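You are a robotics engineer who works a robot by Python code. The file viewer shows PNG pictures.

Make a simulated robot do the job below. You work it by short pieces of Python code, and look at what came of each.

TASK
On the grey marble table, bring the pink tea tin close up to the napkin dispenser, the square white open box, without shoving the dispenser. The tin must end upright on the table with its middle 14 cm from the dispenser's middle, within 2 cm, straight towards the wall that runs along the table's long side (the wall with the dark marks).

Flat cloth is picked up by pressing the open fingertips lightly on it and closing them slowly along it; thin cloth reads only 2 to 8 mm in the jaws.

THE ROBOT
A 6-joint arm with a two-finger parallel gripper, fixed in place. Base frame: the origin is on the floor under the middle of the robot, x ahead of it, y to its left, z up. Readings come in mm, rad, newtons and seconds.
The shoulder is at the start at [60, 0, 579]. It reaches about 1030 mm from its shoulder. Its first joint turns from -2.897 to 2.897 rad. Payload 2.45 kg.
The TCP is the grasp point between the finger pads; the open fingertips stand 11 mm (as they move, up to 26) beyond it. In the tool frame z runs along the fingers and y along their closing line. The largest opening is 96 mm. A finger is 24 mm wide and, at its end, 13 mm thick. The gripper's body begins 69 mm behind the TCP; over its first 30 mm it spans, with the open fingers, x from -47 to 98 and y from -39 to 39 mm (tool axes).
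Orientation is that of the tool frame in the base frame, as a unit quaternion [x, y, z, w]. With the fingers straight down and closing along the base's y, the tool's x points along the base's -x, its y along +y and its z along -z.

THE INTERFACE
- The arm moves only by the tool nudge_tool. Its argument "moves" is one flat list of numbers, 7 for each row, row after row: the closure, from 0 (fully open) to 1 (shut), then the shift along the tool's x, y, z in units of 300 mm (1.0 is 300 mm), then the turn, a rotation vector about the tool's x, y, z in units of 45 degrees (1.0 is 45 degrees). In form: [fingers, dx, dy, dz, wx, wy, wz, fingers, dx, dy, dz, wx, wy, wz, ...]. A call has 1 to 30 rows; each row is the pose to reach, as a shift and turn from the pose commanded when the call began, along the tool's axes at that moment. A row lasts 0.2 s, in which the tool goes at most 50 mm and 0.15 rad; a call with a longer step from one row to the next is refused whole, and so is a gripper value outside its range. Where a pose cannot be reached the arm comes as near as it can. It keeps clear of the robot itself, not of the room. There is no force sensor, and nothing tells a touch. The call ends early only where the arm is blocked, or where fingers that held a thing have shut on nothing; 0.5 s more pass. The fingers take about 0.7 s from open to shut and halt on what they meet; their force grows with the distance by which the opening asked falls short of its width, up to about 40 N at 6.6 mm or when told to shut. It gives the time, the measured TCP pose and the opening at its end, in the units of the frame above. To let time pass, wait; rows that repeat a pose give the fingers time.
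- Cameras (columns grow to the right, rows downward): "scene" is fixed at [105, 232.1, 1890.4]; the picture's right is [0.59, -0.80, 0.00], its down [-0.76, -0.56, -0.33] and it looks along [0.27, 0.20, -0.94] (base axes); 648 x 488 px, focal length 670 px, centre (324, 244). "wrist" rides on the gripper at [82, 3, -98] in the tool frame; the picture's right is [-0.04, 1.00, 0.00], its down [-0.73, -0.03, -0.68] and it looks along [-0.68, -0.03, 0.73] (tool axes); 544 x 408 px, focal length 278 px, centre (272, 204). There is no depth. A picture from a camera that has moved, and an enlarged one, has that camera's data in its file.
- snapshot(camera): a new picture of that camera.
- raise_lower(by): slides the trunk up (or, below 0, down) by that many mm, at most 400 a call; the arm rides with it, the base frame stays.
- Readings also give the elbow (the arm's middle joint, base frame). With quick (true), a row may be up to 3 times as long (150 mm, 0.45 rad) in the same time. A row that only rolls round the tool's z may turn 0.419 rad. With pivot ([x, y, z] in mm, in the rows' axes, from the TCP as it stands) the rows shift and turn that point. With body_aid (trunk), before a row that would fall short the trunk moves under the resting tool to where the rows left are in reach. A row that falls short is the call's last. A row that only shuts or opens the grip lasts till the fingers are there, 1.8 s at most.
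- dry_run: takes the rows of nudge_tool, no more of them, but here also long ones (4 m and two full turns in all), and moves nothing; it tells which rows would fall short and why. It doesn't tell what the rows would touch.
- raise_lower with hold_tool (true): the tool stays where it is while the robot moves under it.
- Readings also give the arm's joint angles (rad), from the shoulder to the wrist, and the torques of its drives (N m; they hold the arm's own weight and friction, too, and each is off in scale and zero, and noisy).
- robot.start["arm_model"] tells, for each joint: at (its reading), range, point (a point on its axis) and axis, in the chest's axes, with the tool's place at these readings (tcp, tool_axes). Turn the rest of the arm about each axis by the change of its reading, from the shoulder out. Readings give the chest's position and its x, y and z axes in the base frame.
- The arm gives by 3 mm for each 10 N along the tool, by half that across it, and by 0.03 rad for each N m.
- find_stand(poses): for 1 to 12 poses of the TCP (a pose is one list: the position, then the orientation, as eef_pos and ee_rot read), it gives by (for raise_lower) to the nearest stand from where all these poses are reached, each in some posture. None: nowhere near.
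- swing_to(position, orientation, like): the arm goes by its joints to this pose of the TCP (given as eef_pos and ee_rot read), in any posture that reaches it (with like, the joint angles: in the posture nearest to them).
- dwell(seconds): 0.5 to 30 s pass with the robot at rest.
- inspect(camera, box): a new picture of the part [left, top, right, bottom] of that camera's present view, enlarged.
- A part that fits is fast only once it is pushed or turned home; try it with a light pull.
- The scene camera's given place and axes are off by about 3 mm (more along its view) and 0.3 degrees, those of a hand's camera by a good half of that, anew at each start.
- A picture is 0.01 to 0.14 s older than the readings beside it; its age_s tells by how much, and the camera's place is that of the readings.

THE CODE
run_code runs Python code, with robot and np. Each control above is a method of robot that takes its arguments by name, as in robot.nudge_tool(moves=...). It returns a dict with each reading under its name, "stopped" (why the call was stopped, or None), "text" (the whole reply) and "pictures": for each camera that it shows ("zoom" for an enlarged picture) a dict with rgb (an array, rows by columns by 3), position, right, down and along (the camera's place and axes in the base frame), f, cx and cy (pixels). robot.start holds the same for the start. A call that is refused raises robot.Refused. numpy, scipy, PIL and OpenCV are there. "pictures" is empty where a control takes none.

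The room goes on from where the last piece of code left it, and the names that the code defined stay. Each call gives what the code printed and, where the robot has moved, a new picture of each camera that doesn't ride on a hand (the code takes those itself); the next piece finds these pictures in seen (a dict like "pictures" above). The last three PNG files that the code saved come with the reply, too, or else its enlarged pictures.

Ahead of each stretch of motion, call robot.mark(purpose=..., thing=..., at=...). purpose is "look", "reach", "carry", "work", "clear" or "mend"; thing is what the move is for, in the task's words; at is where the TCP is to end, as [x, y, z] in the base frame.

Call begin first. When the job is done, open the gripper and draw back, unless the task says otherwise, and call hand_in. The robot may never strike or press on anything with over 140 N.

Request:
begin()

```text
The code runs in /workdir/runs/start0.
clock: 0.0
eef_pos: [367.6, 15.8, 972.6]
ee_rot: [0.0, 1.0, 0.0, 0.0]
opening: 95.9
joint angles: [-0.052, -0.152, 0.0, 1.288, 0.0, 2.005, 0.052]
joint torques: [-0.42, -7.54, -0.22, -9.53, 0.06, -0.07, -0.03]
elbow: [38.6, 0.2, 995.4]
trunk travel left (down, up): [-114.0, 36.0]
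chest position: [1.6, -0.7, 578.6]
chest axes: [[1.0, 0.0004, 0.0], [-0.0004, 1.0, -0.0001], [0.0, 0.0001, 1.0]]
at 0 s; pictures: scene
```

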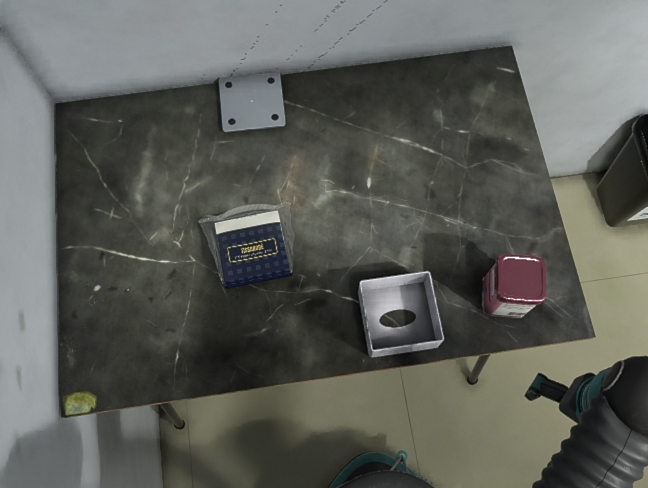

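```python
from PIL import Image
print({k:v for k,v in robot.start.items() if k!='pictures'})
s=robot.snapshot(camera='scene'); w=robot.snapshot(camera='wrist')
S=s['pictures']['scene']; W=w['pictures']['wrist']
for p in (S,W): print({k:v for k,v in p.items() if k!='rgb'})
Image.fromarray(S['rgb']).resize((1296,976),Image.LANCZOS).save('s.png')
Image.fromarray(W['rgb']).resize((1088,816),Image.LANCZOS).save('w.png')
z=robot.inspect(camera='scene',box=[340,220,580,380])
Z=z['pictures']['zoom']; print({k:v for k,v in Z.items() if k!='rgb'},Z['rgb'].shape)
Image.fromarray(Z['rgb']).save('z.png')
```

```text
{'stopped': None, 'text': 'clock: 0.0\neef_pos: [367.6, 15.8, 972.6]\nee_rot: [0.0, 1.0, 0.0, 0.0]\nopening: 95.9\njoint angles: [-0.052, -0.152, 0.0, 1.288, 0.0, 2.005, 0.052]\njoint torques: [-0.42, -7.54, -0.22, -9.53, 0.06, -0.07, -0.03]\nelbow: [38.6, 0.2, 995.4]\ntrunk travel left (down, up): [-114.0, 36.0]\nchest position: [1.6, -0.7, 578.6]\nchest axes: [[1.0, 0.0004, 0.0], [-0.0004, 1.0, -0.0001], [0.0, 0.0001, 1.0]]', 'clock': 0.0, 'eef_pos': [367.6, 15.8, 972.6], 'ee_rot': [0.0, 1.0, 0.0, 0.0], 'opening': 95.9, 'joint angles': [-0.052, -0.152, 0.0, 1.288, 0.0, 2.005, 0.052], 'joint torques': [-0.42, -7.54, -0.22, -9.53, 0.06, -0.07, -0.03], 'elbow': [38.6, 0.2, 995.4], 'trunk travel left (down, up)': [-114.0, 36.0], 'chest position': [1.6, -0.7, 578.6], 'chest axes': [[1.0, 0.0004, 0.0], [-0.0004, 1.0, -0.0001], [0.0, 0.0001, 1.0]], 'arm_model': {'at': [-0.05323, -0.15167, 0.0, 1.28788, 0.0, 2.00538, 0.05271], 'range': [[-2.86234, 2.86234], [-1.46608, 2.05949], [0.0, 0.0], [0.03491, 2.56563], [-2.86234, 2.86234], [-2.00713, 2.00713], [-3.00197, 3.00197]], 'point': [[60.0, 0.0, -174.9], [60.0, -0.1, 0.1], [41.2, -1.1, 123.4], [36.8, -1.3, 417.3], [131.2, 3.7, 505.4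], [367.8, 16.3, 615.4], [367.8, 16.3, 545.4]], 'axis': [[0.0, 0.0001, -1.0], [-0.0532, 0.9986, 0.0001], [0.0, 0.0, 0.0], [-0.0532, 0.9986, 0.0001], [0.9058, 0.0482, 0.4211], [-0.0532, 0.9986, 0.0], [0.0001, 0.0, -1.0]], 'slides': [False, False, False, False, False, False, False], 'tcp': [367.8, 16.3, 393.8], 'tool_axes': [[-1.0, -0.0004, -0.0001], [-0.0004, 1.0, 0.0], [0.0001, 0.0, -1.0]]}}
{'position': array([ 105. ,  232.1, 1890.4]), 'right': array([ 0.5936, -0.8048,  0.    ]), 'down': array([-0.7584, -0.5593, -0.3346]), 'along': array([ 0.2693,  0.1986, -0.9424]), 'f': 670.4, 'cx': 324.0, 'cy': 244.0, 'age_s': 0.109}
{'position': array([ 287.6,   20.1, 1071.8]), 'right': array([3.940e-02, 9.992e-01, 1.000e-04]), 'down': array([ 0.7332, -0.0289,  0.6793]), 'along': array([ 0.6788, -0.0267, -0.7338]), 'f': 277.5, 'cx': 272.0, 'cy': 204.0, 'age_s': 0.106}
{'position': array([ 105. ,  232.1, 1890.4]), 'right': array([ 0.5936, -0.8048,  0.    ]), 'down': array([-0.7584, -0.5593, -0.3346]), 'along': array([ 0.2693,  0.1986, -0.9424]), 'f': 1810.0, 'cx': -43.2, 'cy': 92.8, 'age_s': 0.109} (488, 648, 3)
at 0 s; pictures: s.png, w.png, z.png
```

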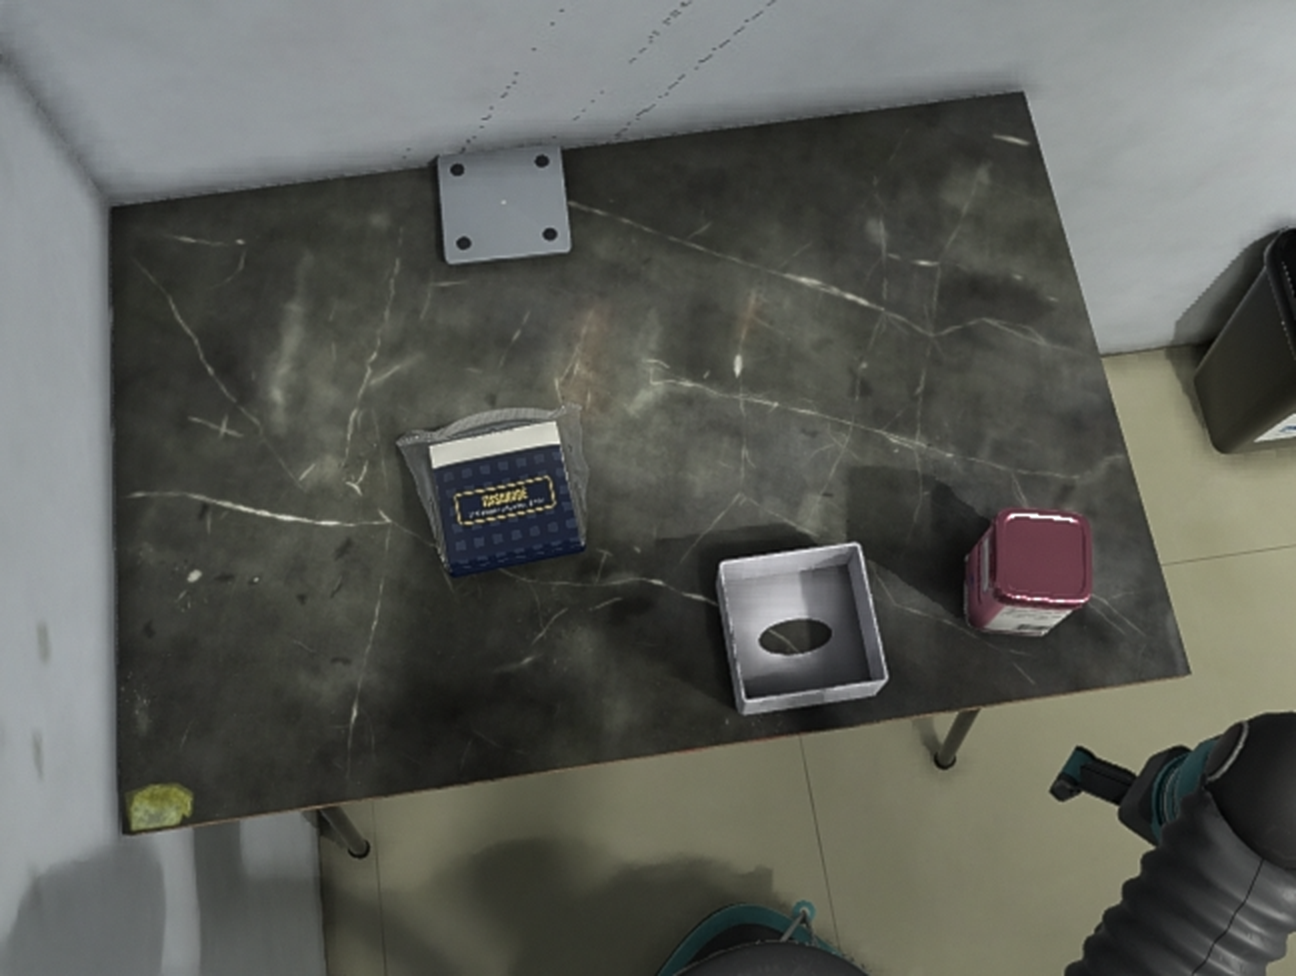

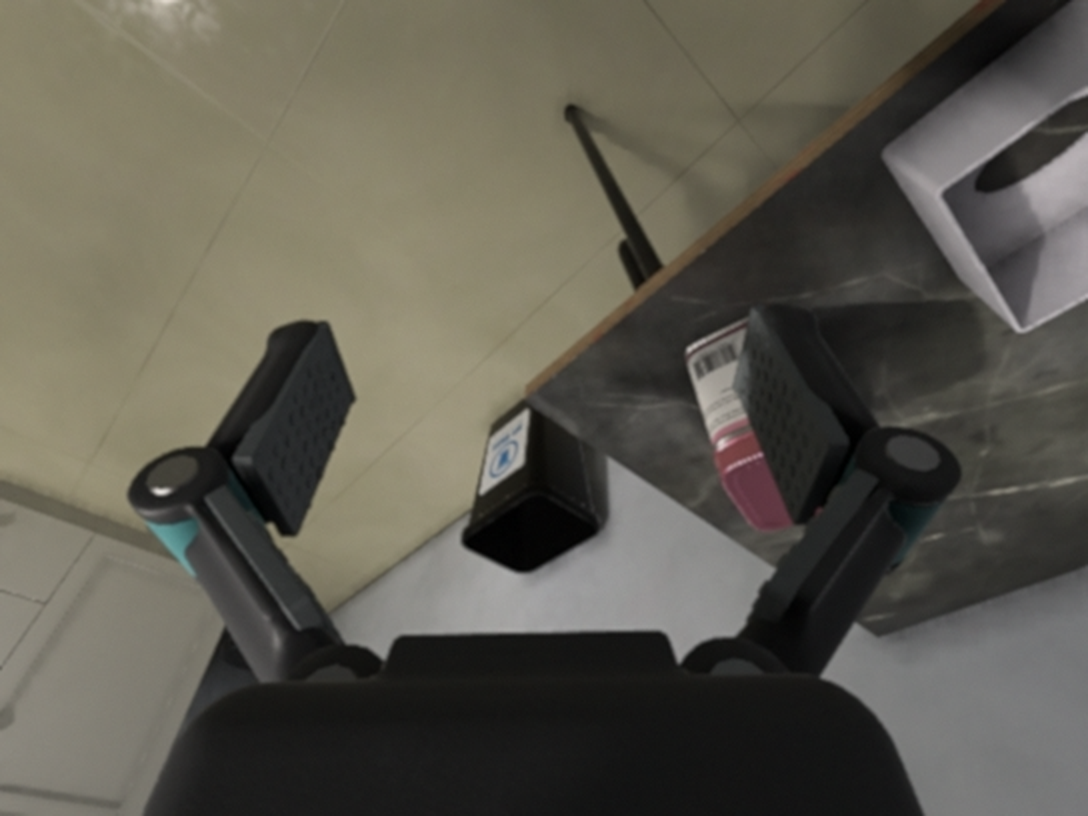

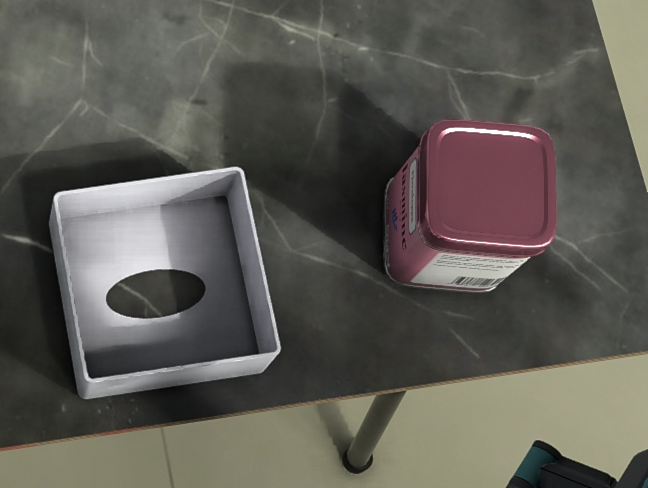

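```python
def zoom(cam,box,name,up=2):
    z=robot.inspect(camera=cam,box=box)['pictures']['zoom']
    im=Image.fromarray(z['rgb']); im.resize((im.width*up,im.height*up),Image.LANCZOS).save(name)
    print(name,z['f'],z['cx'],z['cy'],z['rgb'].shape)
    return z
def ray(P,u,v):
    d=np.array(P['along'])+np.array(P['right'])*(u-P['cx'])/P['f']+np.array(P['down'])*(v-P['cy'])/P['f']
    return np.array(P['position'],float),d/np.linalg.norm(d)
def onz(P,u,v,z):
    o,d=ray(P,u,v); return o+d*(z-o[2])/d[2]
def tri(*rs):
    A=np.zeros((3,3));b=np.zeros(3)
    for o,d in rs:
        M=np.eye(3)-np.outer(d,d);A+=M;b+=M@o
    p=np.linalg.solve(A,b)
    return p.round(1),[round(float(np.linalg.norm(np.cross(p-o,d))),1) for o,d in rs]
def proj(P,p):
    q=np.array(p,float)-P['position']; z=q@P['along']
    return np.array([P['cx']+P['f']*(q@P['right'])/z,P['cy']+P['f']*(q@P['down'])/z])
print(tri(ray(S,595,336.5),ray(W,264,196.5)))
print(tri(ray(S,511.5,46),ray(W,439,318)))
print('disp rim near right',tri(ray(S,443.5,339.5),ray(W,471,96)))
print('disp rim far right',tri(ray(S,430,272),ray(W,510.5,166)))
Zt=zoom('scene',[460,240,568,321],'zt.png')
Zd=zoom('scene',[340,265,468,361],'zd.png')
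Zw=zoom('wrist',[250,40,544,330],'zw.png')
```

```text
(array([573.8,  -3.9, 744.7]), [0.3, 0.3])
(array([997.2, 419. , 749.8]), [0.9, 0.9])
disp rim near right (array([397.8, 205.1, 808.5]), [1.0, 1.0])
disp rim far right (array([481., 286., 809.]), [1.2, 1.2])
zt.png 4022.3 -816.0 25.0 (488, 648, 3)
zd.png 3393.8 -81.0 -105.3 (488, 648, 3)
zw.png 390.5 161.3 230.7 (408, 544, 3)
at 0 s; pictures: zt.png, zd.png, zw.png
```

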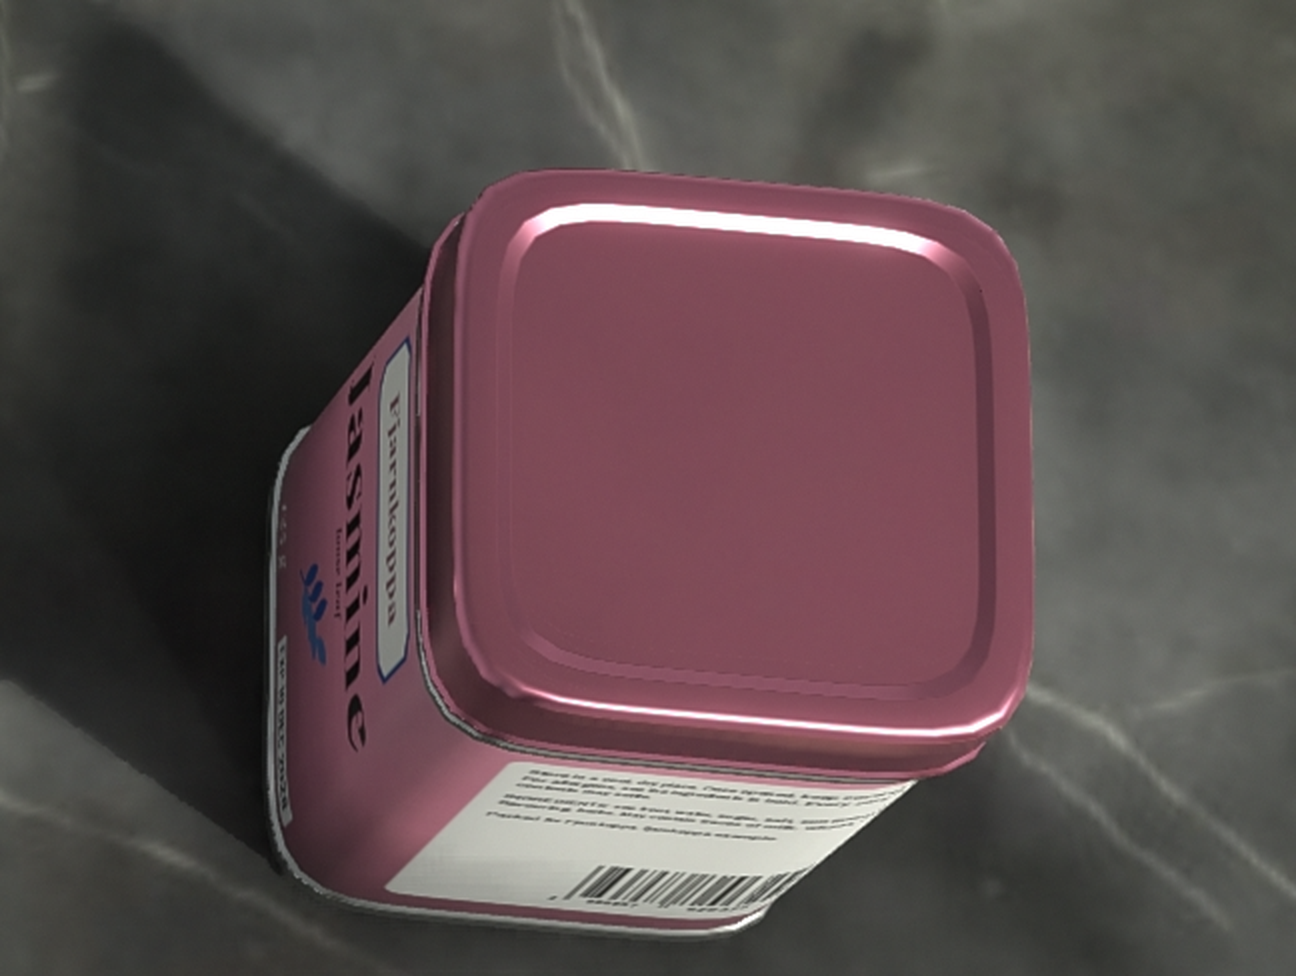

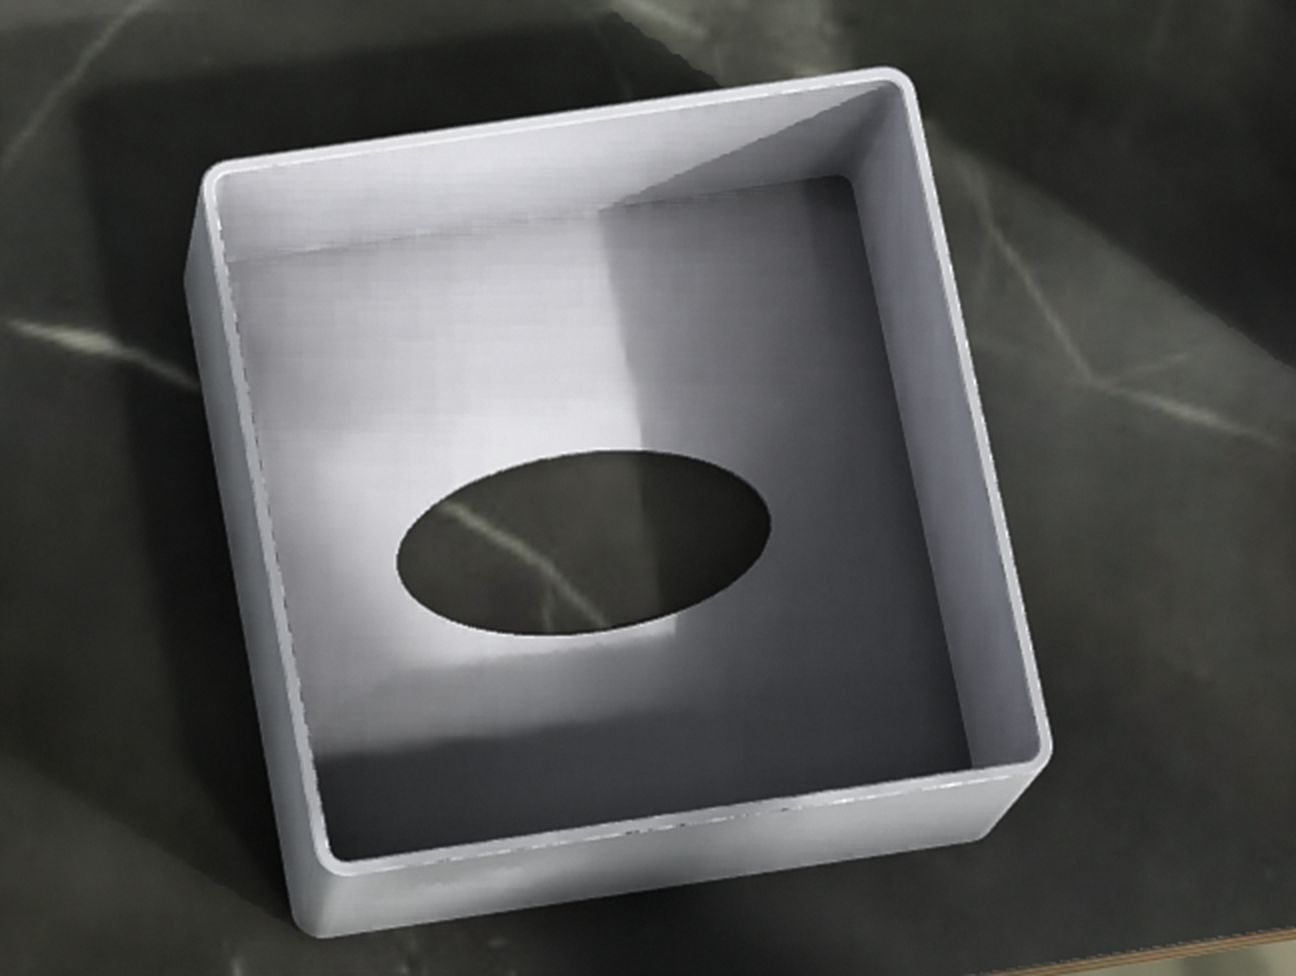

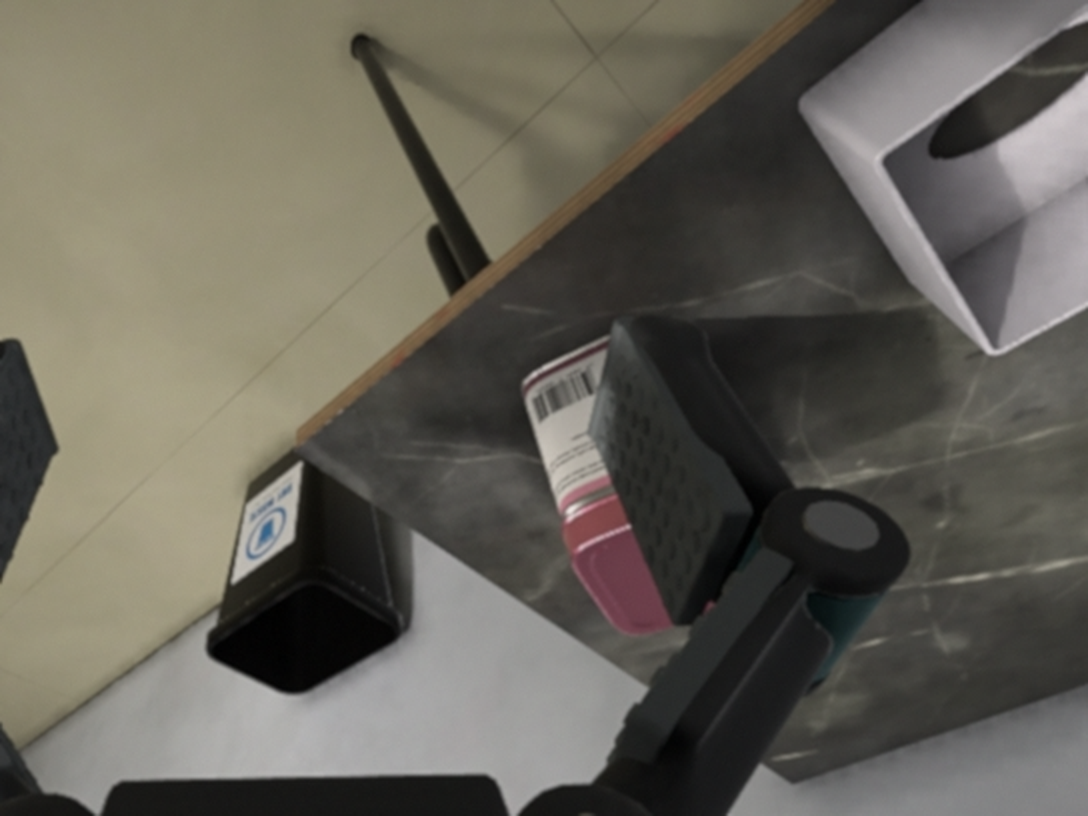

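```python
print('corner',tri(ray(S,595,336.5),ray(Zw,299/2,446/2)))
print('far corner',tri(ray(S,511.5,46),ray(Zw,794/2,783/2)))
print('disp bottom NR',tri(ray(Zd,986/2,838/2),ray(Zw,800/2,102/2)))
print('disp rim NR',tri(ray(Zd,1045/2,760/2),ray(Zw,879/2,158/2)))
print('disp rim FR',tri(ray(Zd,905/2,72/2),ray(Zw,992/2,353/2)))
print('vein',tri(ray(Zd,1095/2,382/2),ray(Zw,803/2,273/2)))
print('tin top FR',tri(ray(Zt,1000/2,232/2),ray(Zw,628/2,632/2)))
print('tin top NR',tri(ray(Zt,1010/2,715/2),ray(Zw,575/2,555/2)))
print('tin bottom NR',tri(ray(Zt,755/2,925/2),ray(Zw,524/2,383/2)))
zt=745
C=[onz(S,u/2,v/2,zt) for u,v in [(111,207),(1023,92),(1190,673),(123,835)]]
print(np.round(C))
for i in range(4):
    d=C[(i+1)%4]-C[i]; print(np.linalg.norm(d),np.degrees(np.arctan2(d[1],d[0])))
R=[onz(Zd,u/2,v/2,808) for u,v in [(200,163),(910,63),(1057,765),(322,880)]]
print(np.round(R),np.mean(R,0))
for i in range(4):
    d=R[(i+1)%4]-R[i]; print(np.linalg.norm(d),np.degrees(np.arctan2(d[1],d[0])))
print('hole',onz(Zd,584/2,542/2,747))
for h in (850,860,870,880):
    T=[onz(Zt,u/2,v/2,h) for u,v in [(465,158),(1028,205),(1038,750),(455,697)]]
    print(h,np.mean(T,0).round(1),[(round(np.linalg.norm(T[(i+1)%4]-T[i]),1),round(np.degrees(np.arctan2(*(T[(i+1)%4]-T[i])[1::-1])),1)) for i in range(4)],T[3].round(1))
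print(onz(Zt,265/2,905/2,zt))
```

```text
corner (array([571.3,  -3.4, 751.8]), [0.7, 0.7])
far corner (array([995.9, 418.9, 751.3]), [0.7, 0.7])
disp bottom NR (array([397.5, 204.2, 749.3]), [2.6, 2.6])
disp rim NR (array([398., 205., 807.]), [1.5, 1.5])
disp rim FR (array([481.4, 286.9, 806.9]), [1.4, 1.4])
vein (array([473.4, 232.4, 751.9]), [1.6, 1.6])
tin top FR (array([587.9, 147.4, 865. ]), [1.5, 1.5])
tin top NR (array([529.5, 112.7, 868. ]), [1.8, 1.8])
tin bottom NR (array([527.3, 113.4, 756.6]), [2.4, 2.4])
[[ 355. 1070.  745.]
 [1000.  420.  745.]
 [ 574.   -4.  745.]
 [ -72.  643.  745.]]
915.4897707468349 -45.20276808133381
601.7295280753476 -135.12333283748276
914.4343939735032 134.96772339260994
604.4529373998622 44.97673188930098
[[397. 373. 808.]
 [481. 288. 808.]
 [397. 203. 808.]
 [311. 288. 808.]] [396.5911334  287.88717875 808.        ]
120.0241062379935 -45.27061703185216
119.51287164187534 -135.21149647102865
120.22726211049239 135.3047538768621
120.72014647507864 44.69436828688182
hole [397.3578697  288.28707854 747.        ]
850 [546.7 159.3 850. ] [(np.float64(76.4), np.float64(-58.7)), (np.float64(76.8), np.float64(-148.9)), (np.float64(77.3), np.float64(121.0)), (np.float64(76.4), np.float64(30.4))] [493.9 172.9 850. ]
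860 [542.4 160.  860. ] [(np.float64(75.7), np.float64(-58.7)), (np.float64(76.1), np.float64(-148.9)), (np.float64(76.6), np.float64(121.0)), (np.float64(75.6), np.float64(30.4))] [490.1 173.5 860. ]
870 [538.2 160.7 870. ] [(np.float64(75.0), np.float64(-58.7)), (np.float64(75.3), np.float64(-148.9)), (np.float64(75.8), np.float64(121.0)), (np.float64(74.9), np.float64(30.4))] [486.4 174.  870. ]
880 [534.  161.4 880. ] [(np.float64(74.2), np.float64(-58.7)), (np.float64(74.6), np.float64(-148.9)), (np.float64(75.1), np.float64(121.0)), (np.float64(74.2), np.float64(30.4))] [482.7 174.6 880. ]
[489.94473297 172.808656   745.        ]
at 0 s; pictures: none, as the robot has not moved
```

```python
import cv2
from scipy.spatial.transform import Rotation as Rot
def rsq(c,yaw,a,r,z):
    pts=[]
    for k,(sx,sy) in enumerate([(1,1),(-1,1),(-1,-1),(1,-1)]):
        for t in np.linspace(0,90,8)+90*k:
            pts.append([sx*(a/2-r)+r*np.cos(np.radians(t)),sy*(a/2-r)+r*np.sin(np.radians(t)),0])
    return Rot.from_euler('z',yaw,degrees=True).apply(pts)+[c[0],c[1],z]
def overlay(P,curves,name,up=2):
    im=cv2.resize(P['rgb'],None,fx=up,fy=up,interpolation=cv2.INTER_CUBIC).copy()
    for c in curves:
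        q=np.array([proj(P,p)*up for p in c])
        cv2.polylines(im,[np.round(q*16).astype(np.int32)],True,(0,255,0),1,cv2.LINE_AA,4)
    Image.fromarray(im).save(name)
tc=(540,160.4)
cs=[rsq(tc,31,75.5,14,865),rsq(tc,31,74,14,750),rsq(tc,31,76,14,847)]
overlay(Zt,cs,'o1.png'); overlay(Zw,cs+[rsq((396.7,288),44.8,120,4,807),rsq((396.7,288),44.8,120,4,750)],'o2.png')
p0=np.array(robot.start['eef_pos']);R0=Rot.from_quat(robot.start['ee_rot'])
for u,v,y in [(327,322,-48),(355,398,-48),(297,535,-48),(235,460,-48),(752,308,48),(733,385,48),(797,523,48),(850,440,48)]:
    o,d=ray(W,u/2,v/2); o=R0.inv().apply(o-p0); d=R0.inv().apply(d); print((o+d*(y-o[1])/d[1]).round(1))
def Rdown(yaw): return Rot.from_euler('z',yaw,degrees=True)*Rot.from_quat([0,1,0,0])
def rows(path,p,R):
    out=[]
    for g,q,yaw in path:
        out+=[g,*(R.inv().apply(np.array(q,float)-p)/300),*((R.inv()*Rdown(yaw)).as_rotvec()/(np.pi/4))]
    return [float(x) for x in out]
print(robot.dry_run(moves=rows([(0,(450,85,955),15),(0,(540,160,910),31),(0,(540,160,822),31),(1,(540,170,910),31),(1,(496,387,900),45),(1,(496,387,822),45),(0,(496,387,950),45)],p0,R0))['text'])
```

```text
[ 10.4 -48.    7.1]
[-13.1 -48.    7.3]
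[-10.7 -48.  -35.9]
[ 15.2 -48.  -39.4]
[10.5 48.   6.8]
[-11.9  48.    6.6]
[ -7.7  48.  -37.9]
[ 17.9  48.  -41.1]
would fall short: row 5, 7 (row 5: joint 5 at its end (1 is at the shoulder); short by 12.0 mm and 0.017 rad; no clear posture reaches the last pose from here; it does with the tool turned by [0.367, -0.367, 0.0] rad about the base axes; with body_aid the robot looks for a place from which the rows are in reach)
at 0 s; pictures: scene, o1.png, o2.png
```

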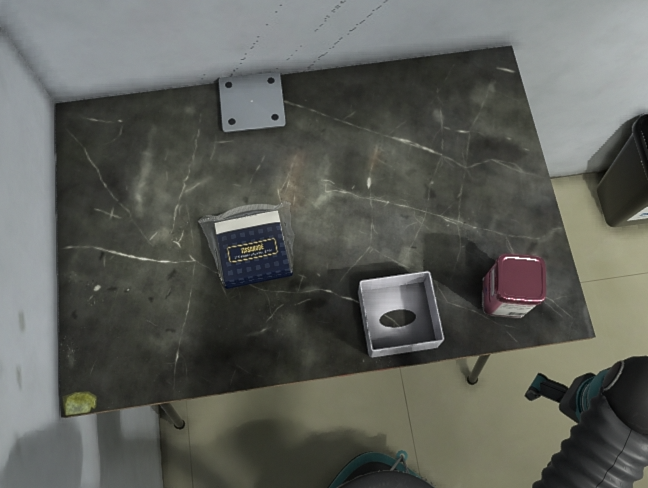

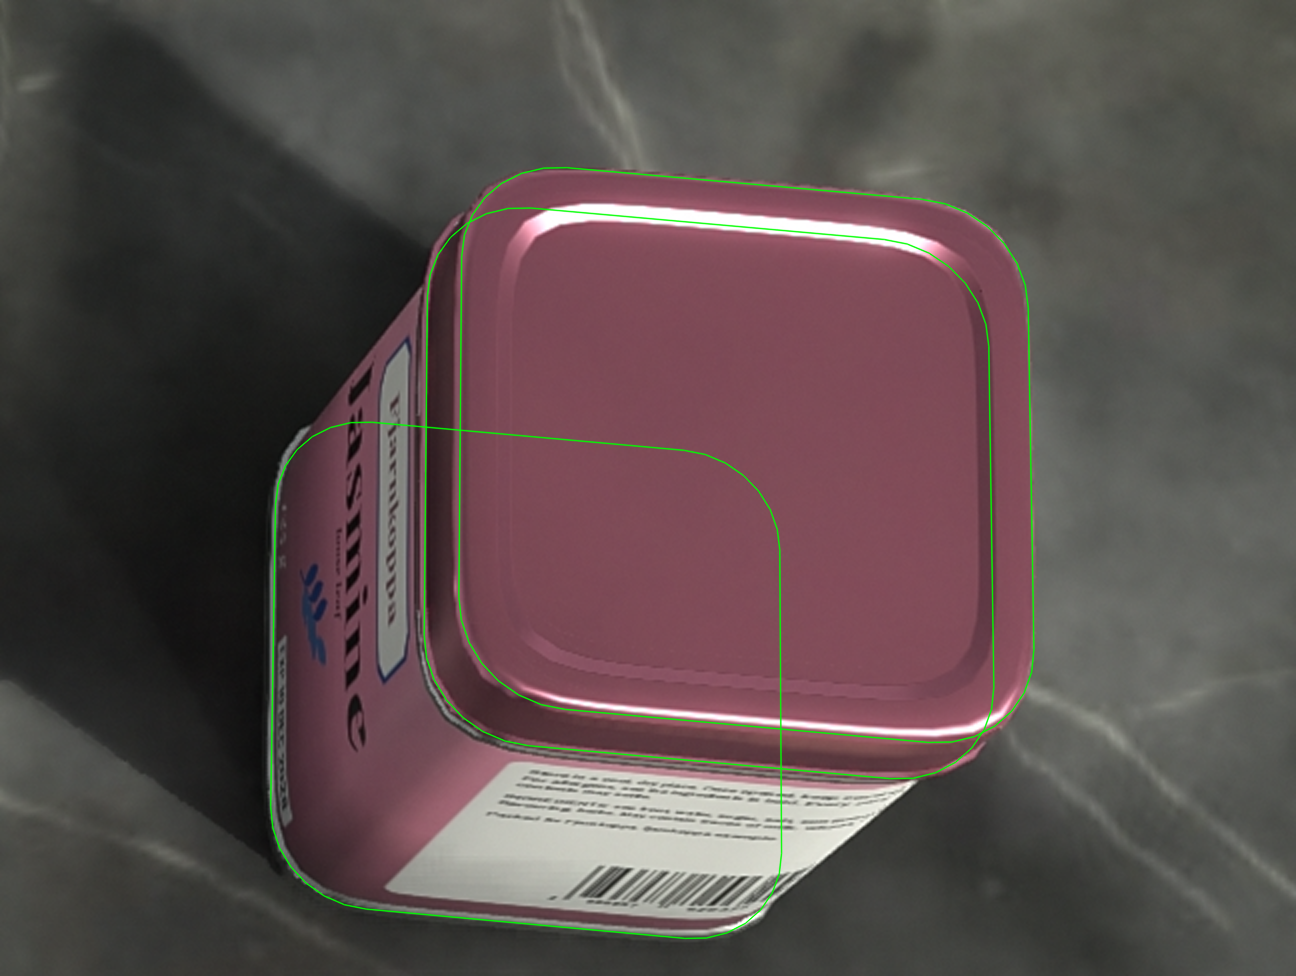

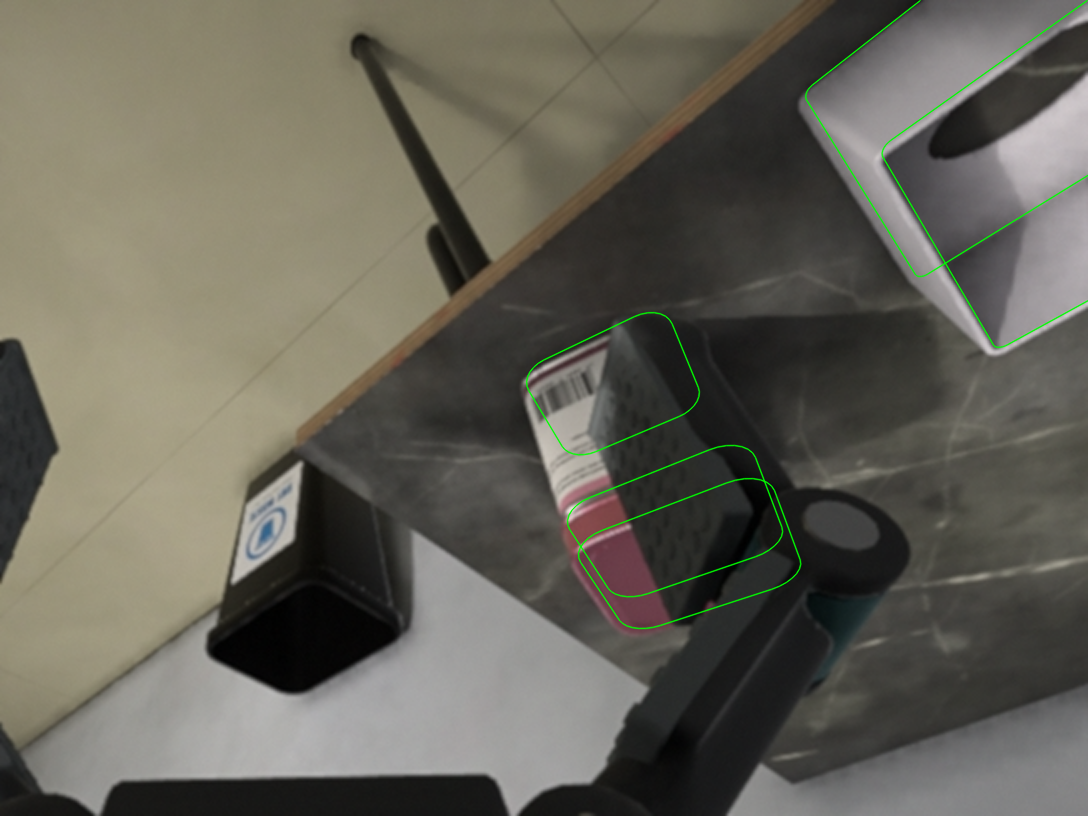

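```python
from scipy.optimize import least_squares
am=robot.start['arm_model']; ch=np.array(robot.start['chest position'])
def fk(q):
    p=np.array(am['tcp'],float); R=Rot.from_matrix(np.array(am['tool_axes']).T)
    for i in reversed(range(7)):
        if i==2: continue
        r=Rot.from_rotvec(np.array(am['axis'][i])*(q[i]-am['at'][i])); c=np.array(am['point'][i])
        p=r.apply(p-c)+c; R=r*R
    return p+ch,R
def ik(p,R):
    f=lambda q:np.r_[fk(q)[0]-p,300*(fk(q)[1].inv()*R).as_rotvec(),q[2]]
    return least_squares(f,am['at']).x
def Rt(yaw,lean): return Rot.from_euler('z',yaw,degrees=True)*Rot.from_euler('y',-lean,degrees=True)*Rot.from_quat([0,1,0,0])
print(Rt(31,15).apply([0,0,1]))
for lean in (0,10,15,20):
    print(lean,[ik(np.array(p),Rt(y,lean))[5].round(3) for p,y in [((530,154,905),31),((540,160,830),31),((540,200,915),33),((505,370,910),45),((496,387,830),45),((478,369,925),45),((468,360,960),45)]])
def rows(path,p,R):
    out=[]
    for g,q,Rq in path:
        out+=[g,*(R.inv().apply(np.array(q,float)-p)/300),*((R.inv()*Rq).as_rotvec()/(np.pi/4))]
    return [float(x) for x in out]
L=15
print(robot.dry_run(moves=rows([(0,(450,85,955),Rt(15,8)),(0,(522,149,905),Rt(31,L)),(0,(540,160,828),Rt(31,L)),(1,(540,180,912),Rt(31,L)),(1,(500,380,905),Rt(45,L)),(1,(496,387,828),Rt(45,L)),(0,(470,361,955),Rt(45,L))],p0,R0))['text'])
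```

```text
[ 0.22185122  0.13330166 -0.96592583]
0 [np.float64(1.877), np.float64(1.661), np.float64(1.95), np.float64(2.124), np.float64(1.765), np.float64(2.109), np.float64(2.296)]
10 [np.float64(1.662), np.float64(1.455), np.float64(1.714), np.float64(1.785), np.float64(1.519), np.float64(1.801), np.float64(1.93)]
15 [np.float64(1.554), np.float64(1.35), np.float64(1.597), np.float64(1.646), np.float64(1.398), np.float64(1.667), np.float64(1.782)]
20 [np.float64(1.445), np.float64(1.245), np.float64(1.482), np.float64(1.513), np.float64(1.277), np.float64(1.537), np.float64(1.644)]
every row is in reach
at 0 s; pictures: scene
```

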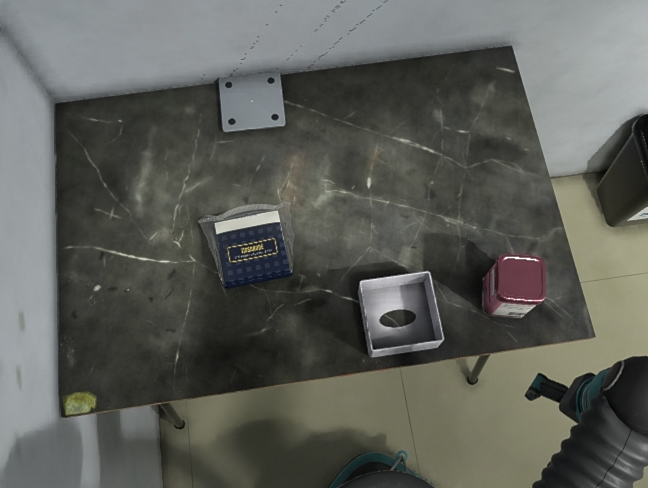

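```python
from scipy.spatial.transform import Slerp
from math import comb
def bez(P,t):
    n=len(P)-1; return sum(comb(n,i)*t**i*(1-t)**(n-i)*np.array(P[i],float) for i in range(n+1))
def curve(P,Ra,Rb,n,g):
    ts=np.linspace(0,1,400); pts=np.array([bez(P,t) for t in ts]); s=np.r_[0,np.cumsum(np.linalg.norm(np.diff(pts,axis=0),axis=1))]; s/=s[-1]
    sl=Slerp([0,1],Rot.concatenate([Ra,Rb])); out=[]
    for k in range(1,n+1):
        e=0.5-0.5*np.cos(np.pi*k/n); out.append((g,bez(P,np.interp(e,s,ts)),sl(min(e,1))))
    return out
cur=[p0.copy(),R0]
def go(path):
    r=robot.nudge_tool(moves=rows(path,*cur)); cur[0]=np.array(path[-1][1],float); cur[1]=path[-1][2]
    print(r['stopped'],r['text']); return r
Rg=Rt(31,15); G=np.array([540,159.5,828.]); pre=G-78*Rg.apply([0,0,1])
robot.mark(purpose='reach',thing='pink tea tin',at=G.tolist())
r=go(curve([p0,(490,127,965),pre],R0,Rg,9,0))
W1=robot.snapshot(camera='wrist')['pictures']['wrist']
overlay(W1,cs+[rsq((396.7,288),44.8,120,4,807)],'o1.png')
```

```text
None clock: 2.3
eef_pos: [523.9, 149.7, 902.4]
ee_rot: [-0.265, 0.955, 0.034, 0.126]
opening: 95.9
joint angles: [-0.283, 0.063, 0.0, 1.279, 0.065, 1.545, -0.251]
joint torques: [-0.1, -15.56, 0.14, -10.67, 0.21, -0.46, -0.03]
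elbow: [121.6, 16.4, 992.3]
joints allow a turn about the tool's z of: [3.142, -2.618]
trunk travel left (down, up): [-114.0, 36.0]
chest position: [1.6, -0.7, 578.6]
chest axes: [[1.0, 0.0, -0.0001], [0.0, 1.0, -0.0001], [0.0001, 0.0001, 1.0]]
at 2 s; pictures: scene, o1.png
```

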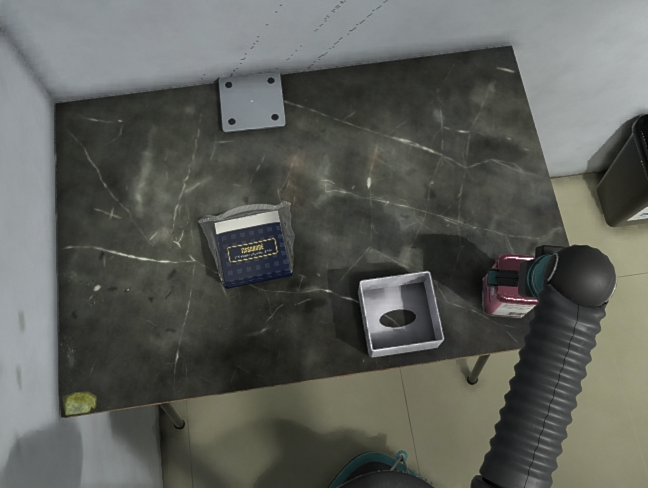

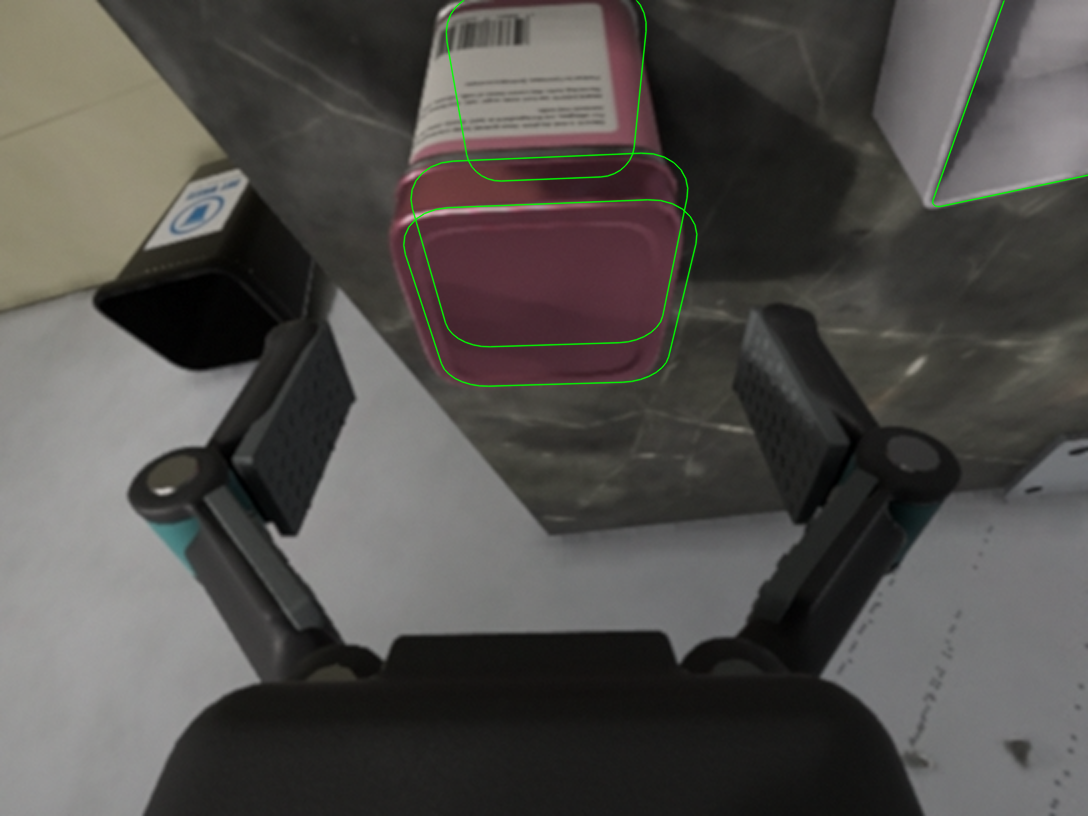

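```python
G=np.array([541,157.3,832.])
robot.mark(purpose='reach',thing='pink tea tin',at=G.tolist())
r=go(curve([cur[0],G],Rg,Rg,5,0)+[(1,G,Rg)])
rg=r
W2=robot.snapshot(camera='wrist')['pictures']['wrist']
tc=(541.7,157.6); cs=[rsq(tc,31,75.5,14,865),rsq(tc,31,74,14,750),rsq(tc,31,76,14,847)]
overlay(W2,cs,'o1.png')
```

```text
None clock: 5.1
eef_pos: [542.2, 157.0, 832.5]
ee_rot: [-0.264, 0.956, 0.034, 0.126]
opening: 80.2
joint angles: [-0.286, 0.068, 0.0, 1.463, 0.066, 1.354, -0.258]
joint torques: [-0.55, -15.13, -0.57, -11.19, 0.23, -0.43, -0.05]
elbow: [125.5, 18.5, 990.5]
joints allow a turn about the tool's z of: [3.142, -2.618]
trunk travel left (down, up): [-114.0, 36.0]
chest position: [1.6, -0.7, 578.6]
chest axes: [[1.0, 0.0, 0.0], [0.0, 1.0, -0.0001], [0.0, 0.0001, 1.0]]
at 5 s; pictures: scene, o1.png
```

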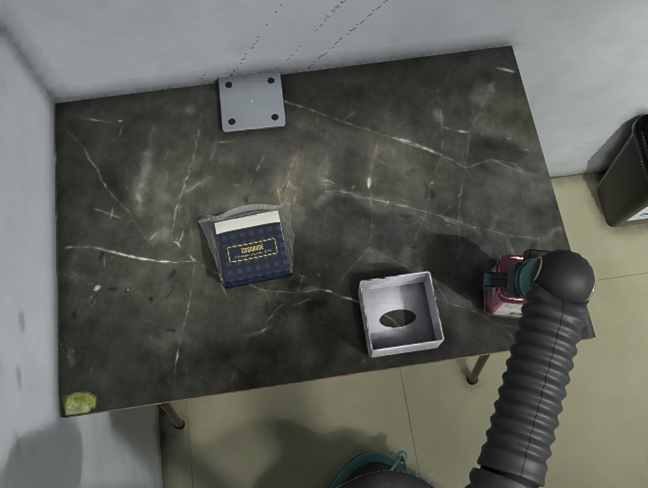

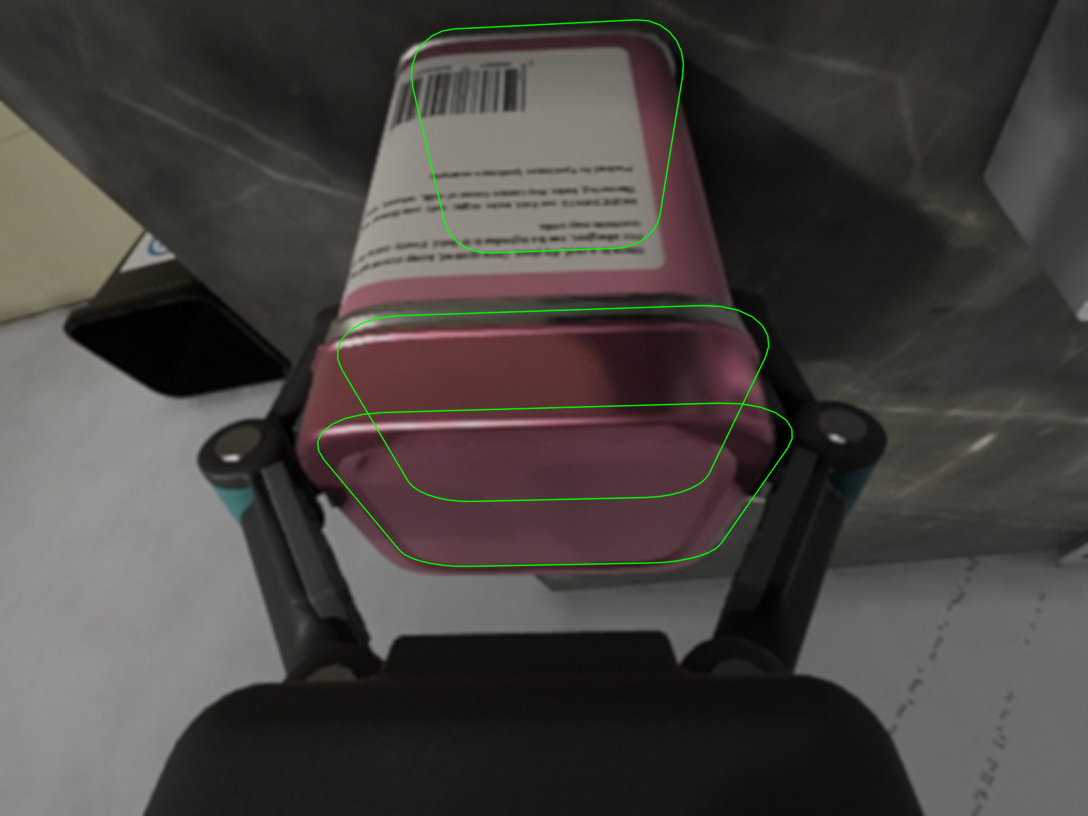

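```python
s=robot.snapshot(camera='wrist'); print(s['text'])
Image.fromarray(s['pictures']['wrist']['rgb']).resize((1088,816),Image.LANCZOS).save('w.png')
z=zoom('wrist',[80,110,460,340],'zw.png')
a=(255*(z['rgb']/255.)**0.55).astype(np.uint8); Image.fromarray(a).resize((1360,1020),Image.LANCZOS).save('zw.png')
Zt2=zoom('scene',[460,240,568,321],'zt.png')
```

```text
taken
zw.png 397.3 274.9 173.9 (408, 544, 3)
zt.png 4022.3 -816.0 25.0 (488, 648, 3)
at 5 s; pictures: w.png, zw.png, zt.png
```

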